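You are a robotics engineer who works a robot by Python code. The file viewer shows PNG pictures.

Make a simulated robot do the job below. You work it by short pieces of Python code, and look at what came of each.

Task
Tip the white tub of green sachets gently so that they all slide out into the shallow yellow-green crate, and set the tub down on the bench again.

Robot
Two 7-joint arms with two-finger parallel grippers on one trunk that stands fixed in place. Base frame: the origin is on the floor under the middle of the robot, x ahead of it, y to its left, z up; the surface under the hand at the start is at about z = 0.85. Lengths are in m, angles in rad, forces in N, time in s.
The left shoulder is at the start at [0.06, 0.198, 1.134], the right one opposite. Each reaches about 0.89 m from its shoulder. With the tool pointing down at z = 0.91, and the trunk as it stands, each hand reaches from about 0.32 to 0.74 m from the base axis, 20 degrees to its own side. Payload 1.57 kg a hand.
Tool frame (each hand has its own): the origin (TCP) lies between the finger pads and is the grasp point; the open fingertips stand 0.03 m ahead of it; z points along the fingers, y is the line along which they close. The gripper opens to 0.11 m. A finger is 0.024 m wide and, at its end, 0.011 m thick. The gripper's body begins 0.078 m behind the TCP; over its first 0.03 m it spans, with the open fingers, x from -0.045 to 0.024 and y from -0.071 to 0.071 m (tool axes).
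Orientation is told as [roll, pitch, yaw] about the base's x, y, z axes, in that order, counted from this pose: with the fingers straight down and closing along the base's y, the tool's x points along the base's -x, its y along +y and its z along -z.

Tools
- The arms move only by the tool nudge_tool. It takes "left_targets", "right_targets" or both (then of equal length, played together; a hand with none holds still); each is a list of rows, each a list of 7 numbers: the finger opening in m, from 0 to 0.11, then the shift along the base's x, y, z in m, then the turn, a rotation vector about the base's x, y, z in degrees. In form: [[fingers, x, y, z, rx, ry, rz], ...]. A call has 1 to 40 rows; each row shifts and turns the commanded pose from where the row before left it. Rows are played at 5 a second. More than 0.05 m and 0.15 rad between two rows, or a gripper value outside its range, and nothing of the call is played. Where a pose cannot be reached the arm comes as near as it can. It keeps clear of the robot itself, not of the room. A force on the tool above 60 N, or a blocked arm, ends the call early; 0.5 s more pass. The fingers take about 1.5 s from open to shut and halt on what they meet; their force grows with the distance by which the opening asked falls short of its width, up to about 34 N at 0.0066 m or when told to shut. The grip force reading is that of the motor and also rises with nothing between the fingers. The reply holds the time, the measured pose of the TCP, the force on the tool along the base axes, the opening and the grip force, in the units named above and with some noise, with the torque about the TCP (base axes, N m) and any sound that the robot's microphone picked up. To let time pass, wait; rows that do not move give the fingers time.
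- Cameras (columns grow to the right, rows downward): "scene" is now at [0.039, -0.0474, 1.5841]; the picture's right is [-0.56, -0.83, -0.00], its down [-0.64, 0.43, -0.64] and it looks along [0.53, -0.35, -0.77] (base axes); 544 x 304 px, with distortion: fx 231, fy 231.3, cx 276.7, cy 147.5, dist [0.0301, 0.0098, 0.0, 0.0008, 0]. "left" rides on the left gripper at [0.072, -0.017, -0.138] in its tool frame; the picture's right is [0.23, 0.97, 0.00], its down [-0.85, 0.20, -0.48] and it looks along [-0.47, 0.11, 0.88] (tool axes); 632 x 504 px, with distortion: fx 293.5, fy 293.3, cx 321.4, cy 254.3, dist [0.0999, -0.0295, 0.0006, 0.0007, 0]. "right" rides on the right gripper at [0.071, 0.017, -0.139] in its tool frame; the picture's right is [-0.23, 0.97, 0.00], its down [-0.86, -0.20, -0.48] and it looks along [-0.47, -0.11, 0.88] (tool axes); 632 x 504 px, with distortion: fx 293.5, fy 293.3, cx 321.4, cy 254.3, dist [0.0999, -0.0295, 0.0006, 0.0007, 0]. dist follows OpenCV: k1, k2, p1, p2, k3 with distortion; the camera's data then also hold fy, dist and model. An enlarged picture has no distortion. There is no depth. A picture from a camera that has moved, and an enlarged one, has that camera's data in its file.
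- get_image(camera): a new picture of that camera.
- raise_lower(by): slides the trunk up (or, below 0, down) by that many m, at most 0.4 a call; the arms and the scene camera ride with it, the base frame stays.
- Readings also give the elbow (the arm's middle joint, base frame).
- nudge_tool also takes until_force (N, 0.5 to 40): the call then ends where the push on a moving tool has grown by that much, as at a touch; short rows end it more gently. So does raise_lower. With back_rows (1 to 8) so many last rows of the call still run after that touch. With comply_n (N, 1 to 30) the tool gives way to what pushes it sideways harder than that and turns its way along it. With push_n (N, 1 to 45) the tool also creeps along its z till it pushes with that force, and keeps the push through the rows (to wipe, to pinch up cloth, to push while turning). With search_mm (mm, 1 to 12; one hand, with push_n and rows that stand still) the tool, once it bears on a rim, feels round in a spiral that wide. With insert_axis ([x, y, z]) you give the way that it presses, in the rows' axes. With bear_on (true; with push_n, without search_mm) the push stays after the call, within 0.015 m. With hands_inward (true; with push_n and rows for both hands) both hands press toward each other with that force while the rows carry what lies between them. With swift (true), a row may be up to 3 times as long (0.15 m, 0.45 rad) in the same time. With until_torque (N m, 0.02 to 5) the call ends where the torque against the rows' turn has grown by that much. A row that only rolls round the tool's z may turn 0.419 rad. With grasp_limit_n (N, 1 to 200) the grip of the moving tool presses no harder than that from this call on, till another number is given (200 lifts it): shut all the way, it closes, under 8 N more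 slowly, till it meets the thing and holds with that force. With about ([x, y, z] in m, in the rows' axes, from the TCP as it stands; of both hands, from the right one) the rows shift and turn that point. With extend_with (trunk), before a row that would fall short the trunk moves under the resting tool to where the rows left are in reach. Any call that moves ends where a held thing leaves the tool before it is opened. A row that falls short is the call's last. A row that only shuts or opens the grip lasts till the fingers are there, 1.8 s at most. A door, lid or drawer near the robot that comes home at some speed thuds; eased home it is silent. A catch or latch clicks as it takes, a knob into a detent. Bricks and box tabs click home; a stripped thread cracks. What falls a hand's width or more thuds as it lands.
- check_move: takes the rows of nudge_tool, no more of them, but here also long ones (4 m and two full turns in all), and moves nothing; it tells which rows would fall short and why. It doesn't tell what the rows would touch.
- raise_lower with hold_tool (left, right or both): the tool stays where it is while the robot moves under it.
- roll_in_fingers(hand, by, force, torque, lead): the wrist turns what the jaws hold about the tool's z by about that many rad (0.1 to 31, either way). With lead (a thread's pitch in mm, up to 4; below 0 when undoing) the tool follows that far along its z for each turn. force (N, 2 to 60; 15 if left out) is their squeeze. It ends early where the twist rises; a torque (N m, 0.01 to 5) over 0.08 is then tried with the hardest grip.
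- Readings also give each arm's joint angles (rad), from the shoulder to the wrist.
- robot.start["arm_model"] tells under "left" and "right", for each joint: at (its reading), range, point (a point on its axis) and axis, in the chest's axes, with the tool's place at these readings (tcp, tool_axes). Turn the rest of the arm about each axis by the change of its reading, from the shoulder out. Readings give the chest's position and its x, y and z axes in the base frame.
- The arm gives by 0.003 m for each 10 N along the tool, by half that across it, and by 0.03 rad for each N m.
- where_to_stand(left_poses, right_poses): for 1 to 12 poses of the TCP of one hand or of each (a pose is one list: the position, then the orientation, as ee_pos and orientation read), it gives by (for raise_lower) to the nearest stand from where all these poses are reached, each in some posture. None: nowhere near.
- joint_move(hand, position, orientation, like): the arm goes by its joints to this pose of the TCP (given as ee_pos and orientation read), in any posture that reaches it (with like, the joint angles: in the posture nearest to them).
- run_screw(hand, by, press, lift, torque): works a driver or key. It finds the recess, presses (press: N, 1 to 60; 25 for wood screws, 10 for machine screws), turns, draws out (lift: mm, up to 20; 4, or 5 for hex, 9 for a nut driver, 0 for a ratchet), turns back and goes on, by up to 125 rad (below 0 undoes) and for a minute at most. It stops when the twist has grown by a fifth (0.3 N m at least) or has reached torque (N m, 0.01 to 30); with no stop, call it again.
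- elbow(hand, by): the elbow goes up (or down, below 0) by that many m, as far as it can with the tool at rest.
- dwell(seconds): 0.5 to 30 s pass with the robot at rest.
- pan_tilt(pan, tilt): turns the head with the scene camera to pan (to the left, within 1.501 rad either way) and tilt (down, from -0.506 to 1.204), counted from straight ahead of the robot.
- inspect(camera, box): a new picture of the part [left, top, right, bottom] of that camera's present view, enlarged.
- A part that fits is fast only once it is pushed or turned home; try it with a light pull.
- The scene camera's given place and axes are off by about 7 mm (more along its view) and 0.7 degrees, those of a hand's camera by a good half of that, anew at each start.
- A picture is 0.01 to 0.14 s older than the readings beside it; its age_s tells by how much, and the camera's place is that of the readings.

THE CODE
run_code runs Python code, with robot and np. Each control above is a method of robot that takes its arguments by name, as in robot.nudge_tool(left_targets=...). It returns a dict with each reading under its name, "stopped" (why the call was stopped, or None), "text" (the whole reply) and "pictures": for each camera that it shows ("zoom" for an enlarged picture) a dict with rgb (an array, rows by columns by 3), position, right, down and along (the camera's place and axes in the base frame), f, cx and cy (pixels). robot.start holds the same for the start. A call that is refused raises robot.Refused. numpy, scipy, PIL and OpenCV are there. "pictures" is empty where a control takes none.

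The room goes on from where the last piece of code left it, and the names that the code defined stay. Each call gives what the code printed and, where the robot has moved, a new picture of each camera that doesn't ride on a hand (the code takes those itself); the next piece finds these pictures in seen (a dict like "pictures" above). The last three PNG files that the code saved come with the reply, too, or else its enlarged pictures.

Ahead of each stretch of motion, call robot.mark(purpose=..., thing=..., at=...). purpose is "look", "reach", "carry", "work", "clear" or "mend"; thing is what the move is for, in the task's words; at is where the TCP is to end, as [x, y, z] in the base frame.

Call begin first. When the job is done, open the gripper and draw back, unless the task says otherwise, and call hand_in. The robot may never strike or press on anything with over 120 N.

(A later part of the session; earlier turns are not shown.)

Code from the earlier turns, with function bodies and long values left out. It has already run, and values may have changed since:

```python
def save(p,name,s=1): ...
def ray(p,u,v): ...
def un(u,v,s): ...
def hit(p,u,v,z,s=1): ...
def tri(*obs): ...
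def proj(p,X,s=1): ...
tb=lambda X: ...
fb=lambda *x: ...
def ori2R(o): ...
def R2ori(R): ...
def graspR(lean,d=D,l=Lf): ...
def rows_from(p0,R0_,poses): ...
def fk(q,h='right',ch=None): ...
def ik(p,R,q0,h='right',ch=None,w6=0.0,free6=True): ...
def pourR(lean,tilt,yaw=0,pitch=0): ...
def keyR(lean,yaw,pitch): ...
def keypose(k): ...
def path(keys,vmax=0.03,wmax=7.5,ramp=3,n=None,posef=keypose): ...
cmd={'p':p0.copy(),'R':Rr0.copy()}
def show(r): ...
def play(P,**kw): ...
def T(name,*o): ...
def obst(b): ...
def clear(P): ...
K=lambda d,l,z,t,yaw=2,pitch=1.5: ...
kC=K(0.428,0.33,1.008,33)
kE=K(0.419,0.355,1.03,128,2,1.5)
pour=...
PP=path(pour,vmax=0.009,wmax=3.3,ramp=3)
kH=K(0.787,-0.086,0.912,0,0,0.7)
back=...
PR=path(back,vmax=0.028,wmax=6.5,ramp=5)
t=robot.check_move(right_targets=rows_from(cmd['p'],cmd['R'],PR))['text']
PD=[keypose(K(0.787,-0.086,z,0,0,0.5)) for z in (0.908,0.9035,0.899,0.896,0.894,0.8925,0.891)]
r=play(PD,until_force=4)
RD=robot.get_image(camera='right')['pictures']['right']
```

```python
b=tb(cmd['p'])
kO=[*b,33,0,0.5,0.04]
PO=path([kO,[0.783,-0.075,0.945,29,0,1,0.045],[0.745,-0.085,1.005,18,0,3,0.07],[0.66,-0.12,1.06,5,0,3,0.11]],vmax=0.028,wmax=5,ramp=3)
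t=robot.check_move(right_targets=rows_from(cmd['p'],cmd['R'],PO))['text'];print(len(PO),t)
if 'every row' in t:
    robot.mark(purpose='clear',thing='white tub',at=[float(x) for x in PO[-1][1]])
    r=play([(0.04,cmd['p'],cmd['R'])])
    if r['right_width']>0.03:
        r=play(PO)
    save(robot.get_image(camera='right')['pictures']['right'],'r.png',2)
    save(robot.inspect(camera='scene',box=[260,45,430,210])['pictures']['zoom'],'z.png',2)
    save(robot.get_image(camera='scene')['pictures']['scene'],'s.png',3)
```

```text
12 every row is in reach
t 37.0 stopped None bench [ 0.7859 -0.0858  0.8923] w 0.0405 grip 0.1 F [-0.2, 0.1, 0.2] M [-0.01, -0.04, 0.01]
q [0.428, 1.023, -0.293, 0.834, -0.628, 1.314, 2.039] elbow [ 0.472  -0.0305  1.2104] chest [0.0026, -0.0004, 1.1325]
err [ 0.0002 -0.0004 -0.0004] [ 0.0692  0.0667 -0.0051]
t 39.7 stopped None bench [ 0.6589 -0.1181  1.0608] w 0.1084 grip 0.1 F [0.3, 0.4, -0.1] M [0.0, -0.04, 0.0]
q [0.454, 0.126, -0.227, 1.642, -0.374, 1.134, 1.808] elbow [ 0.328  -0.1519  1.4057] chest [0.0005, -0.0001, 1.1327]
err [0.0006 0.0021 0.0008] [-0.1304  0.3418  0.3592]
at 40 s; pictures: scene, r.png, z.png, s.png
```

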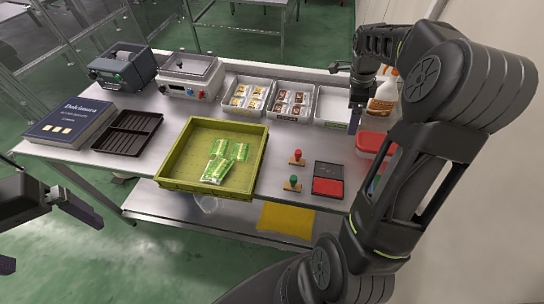

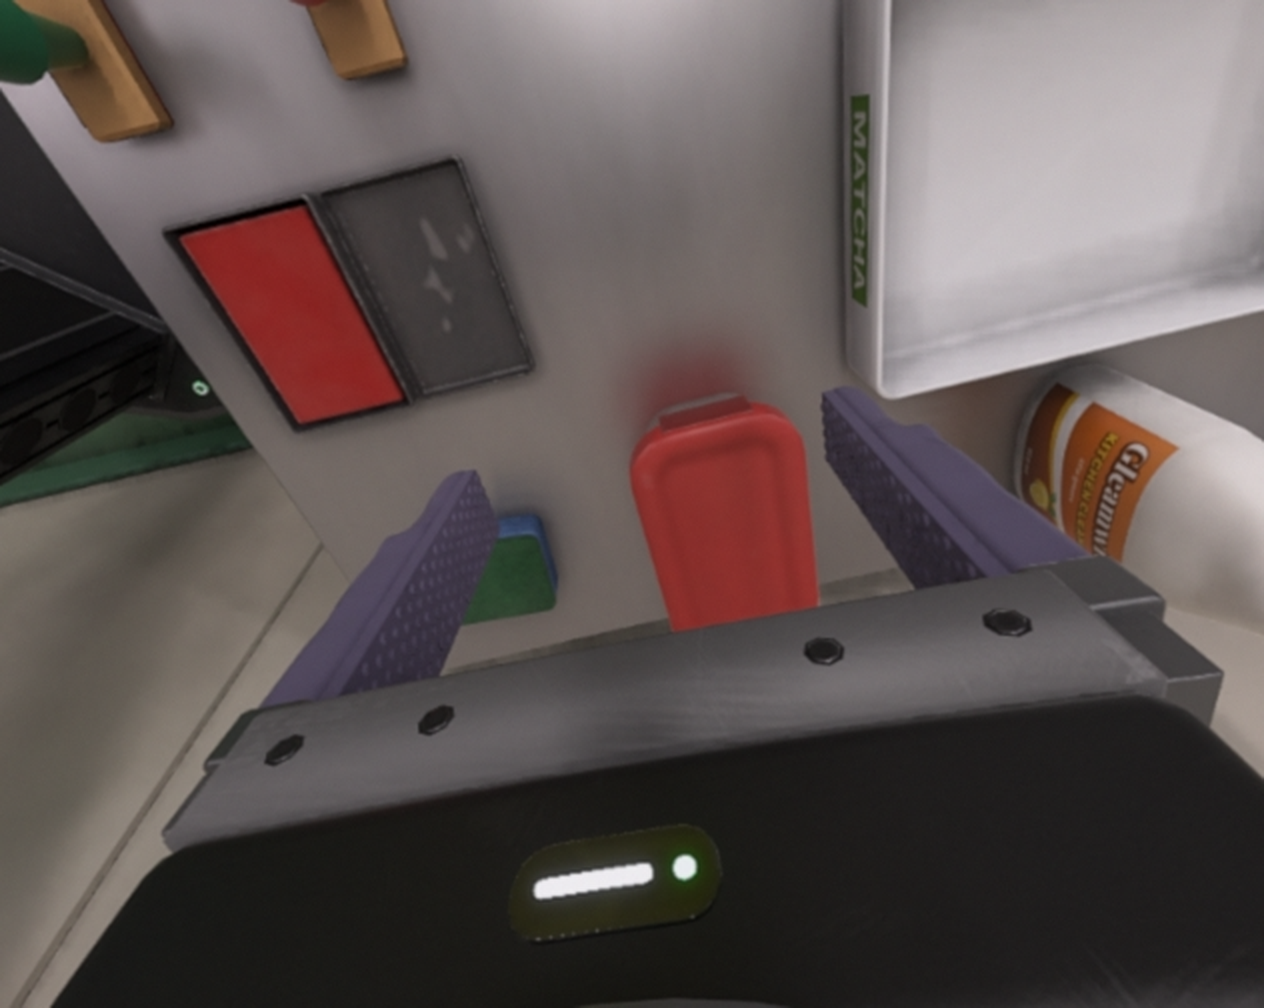

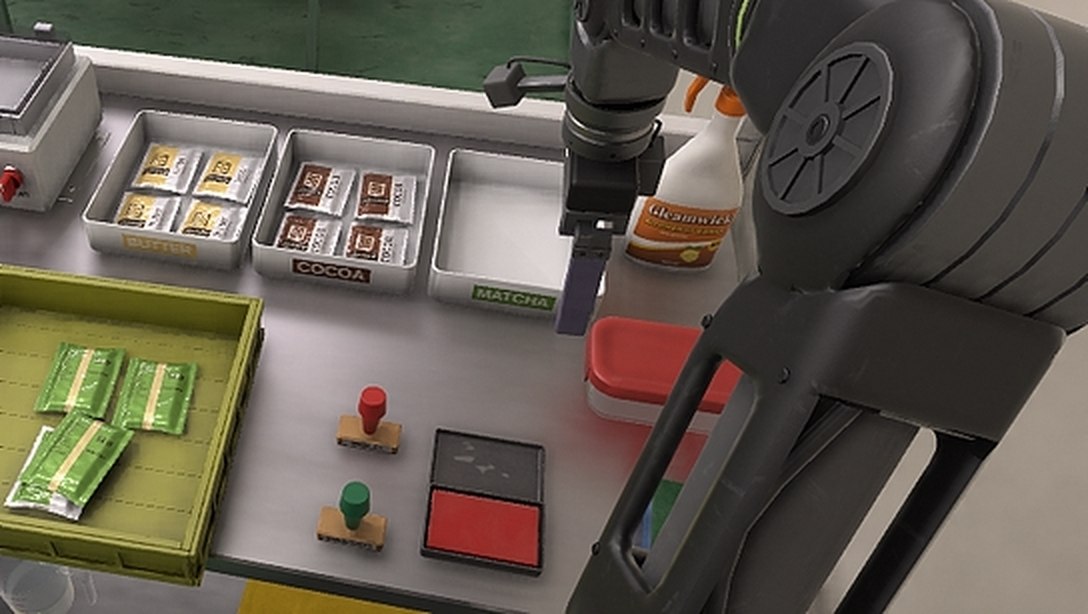

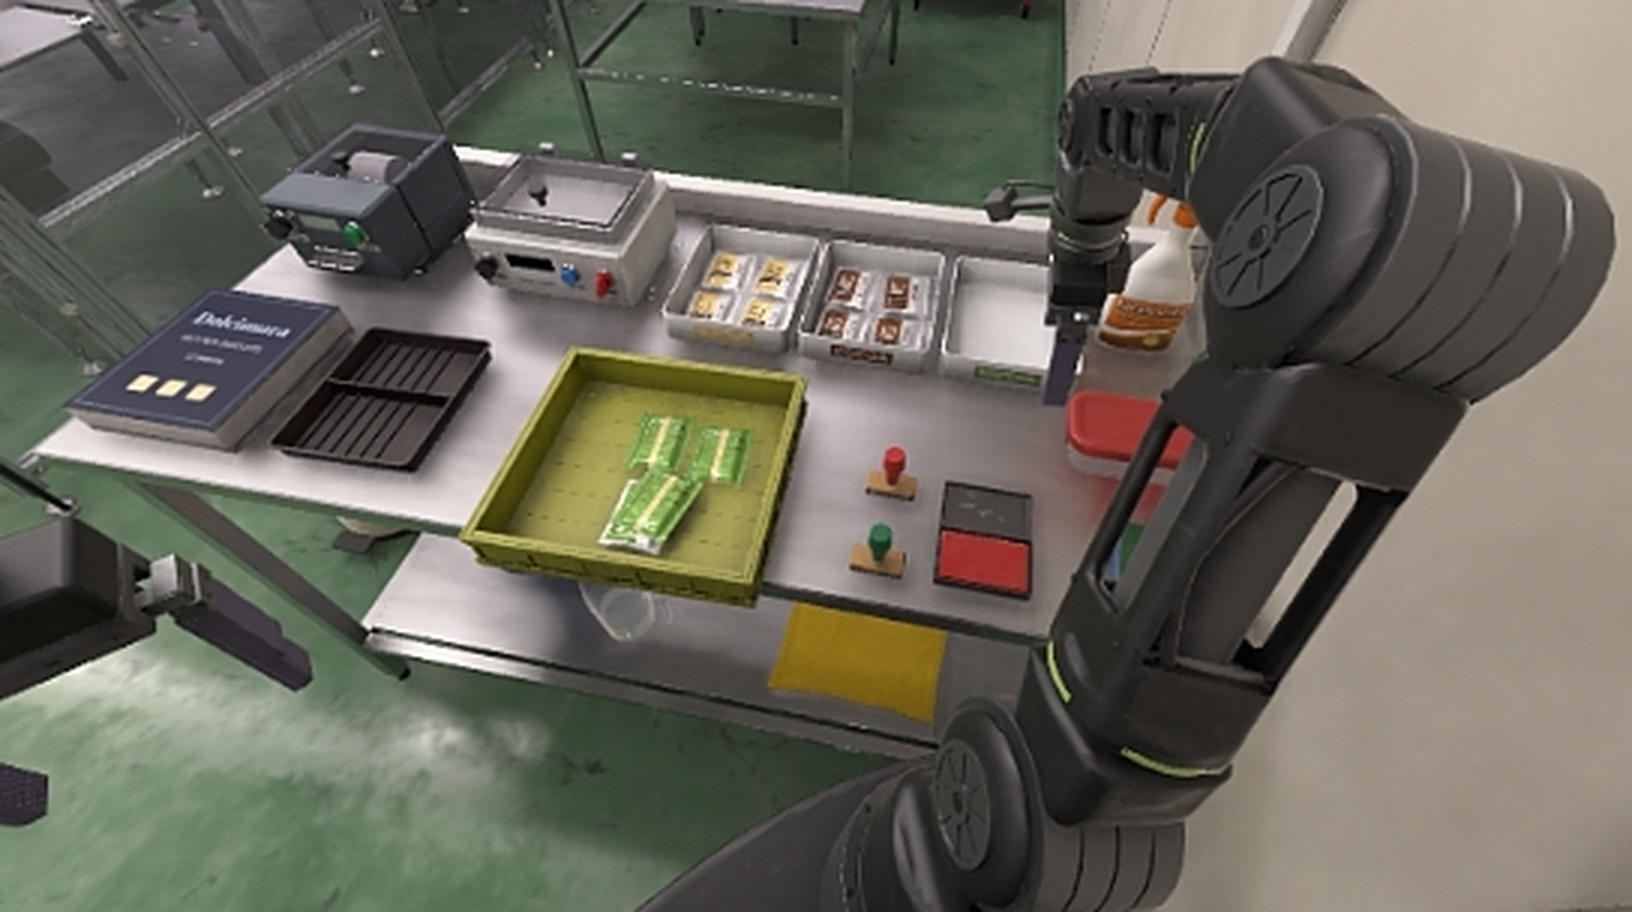

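Request:
hand_in()

```text
Handed in.
```

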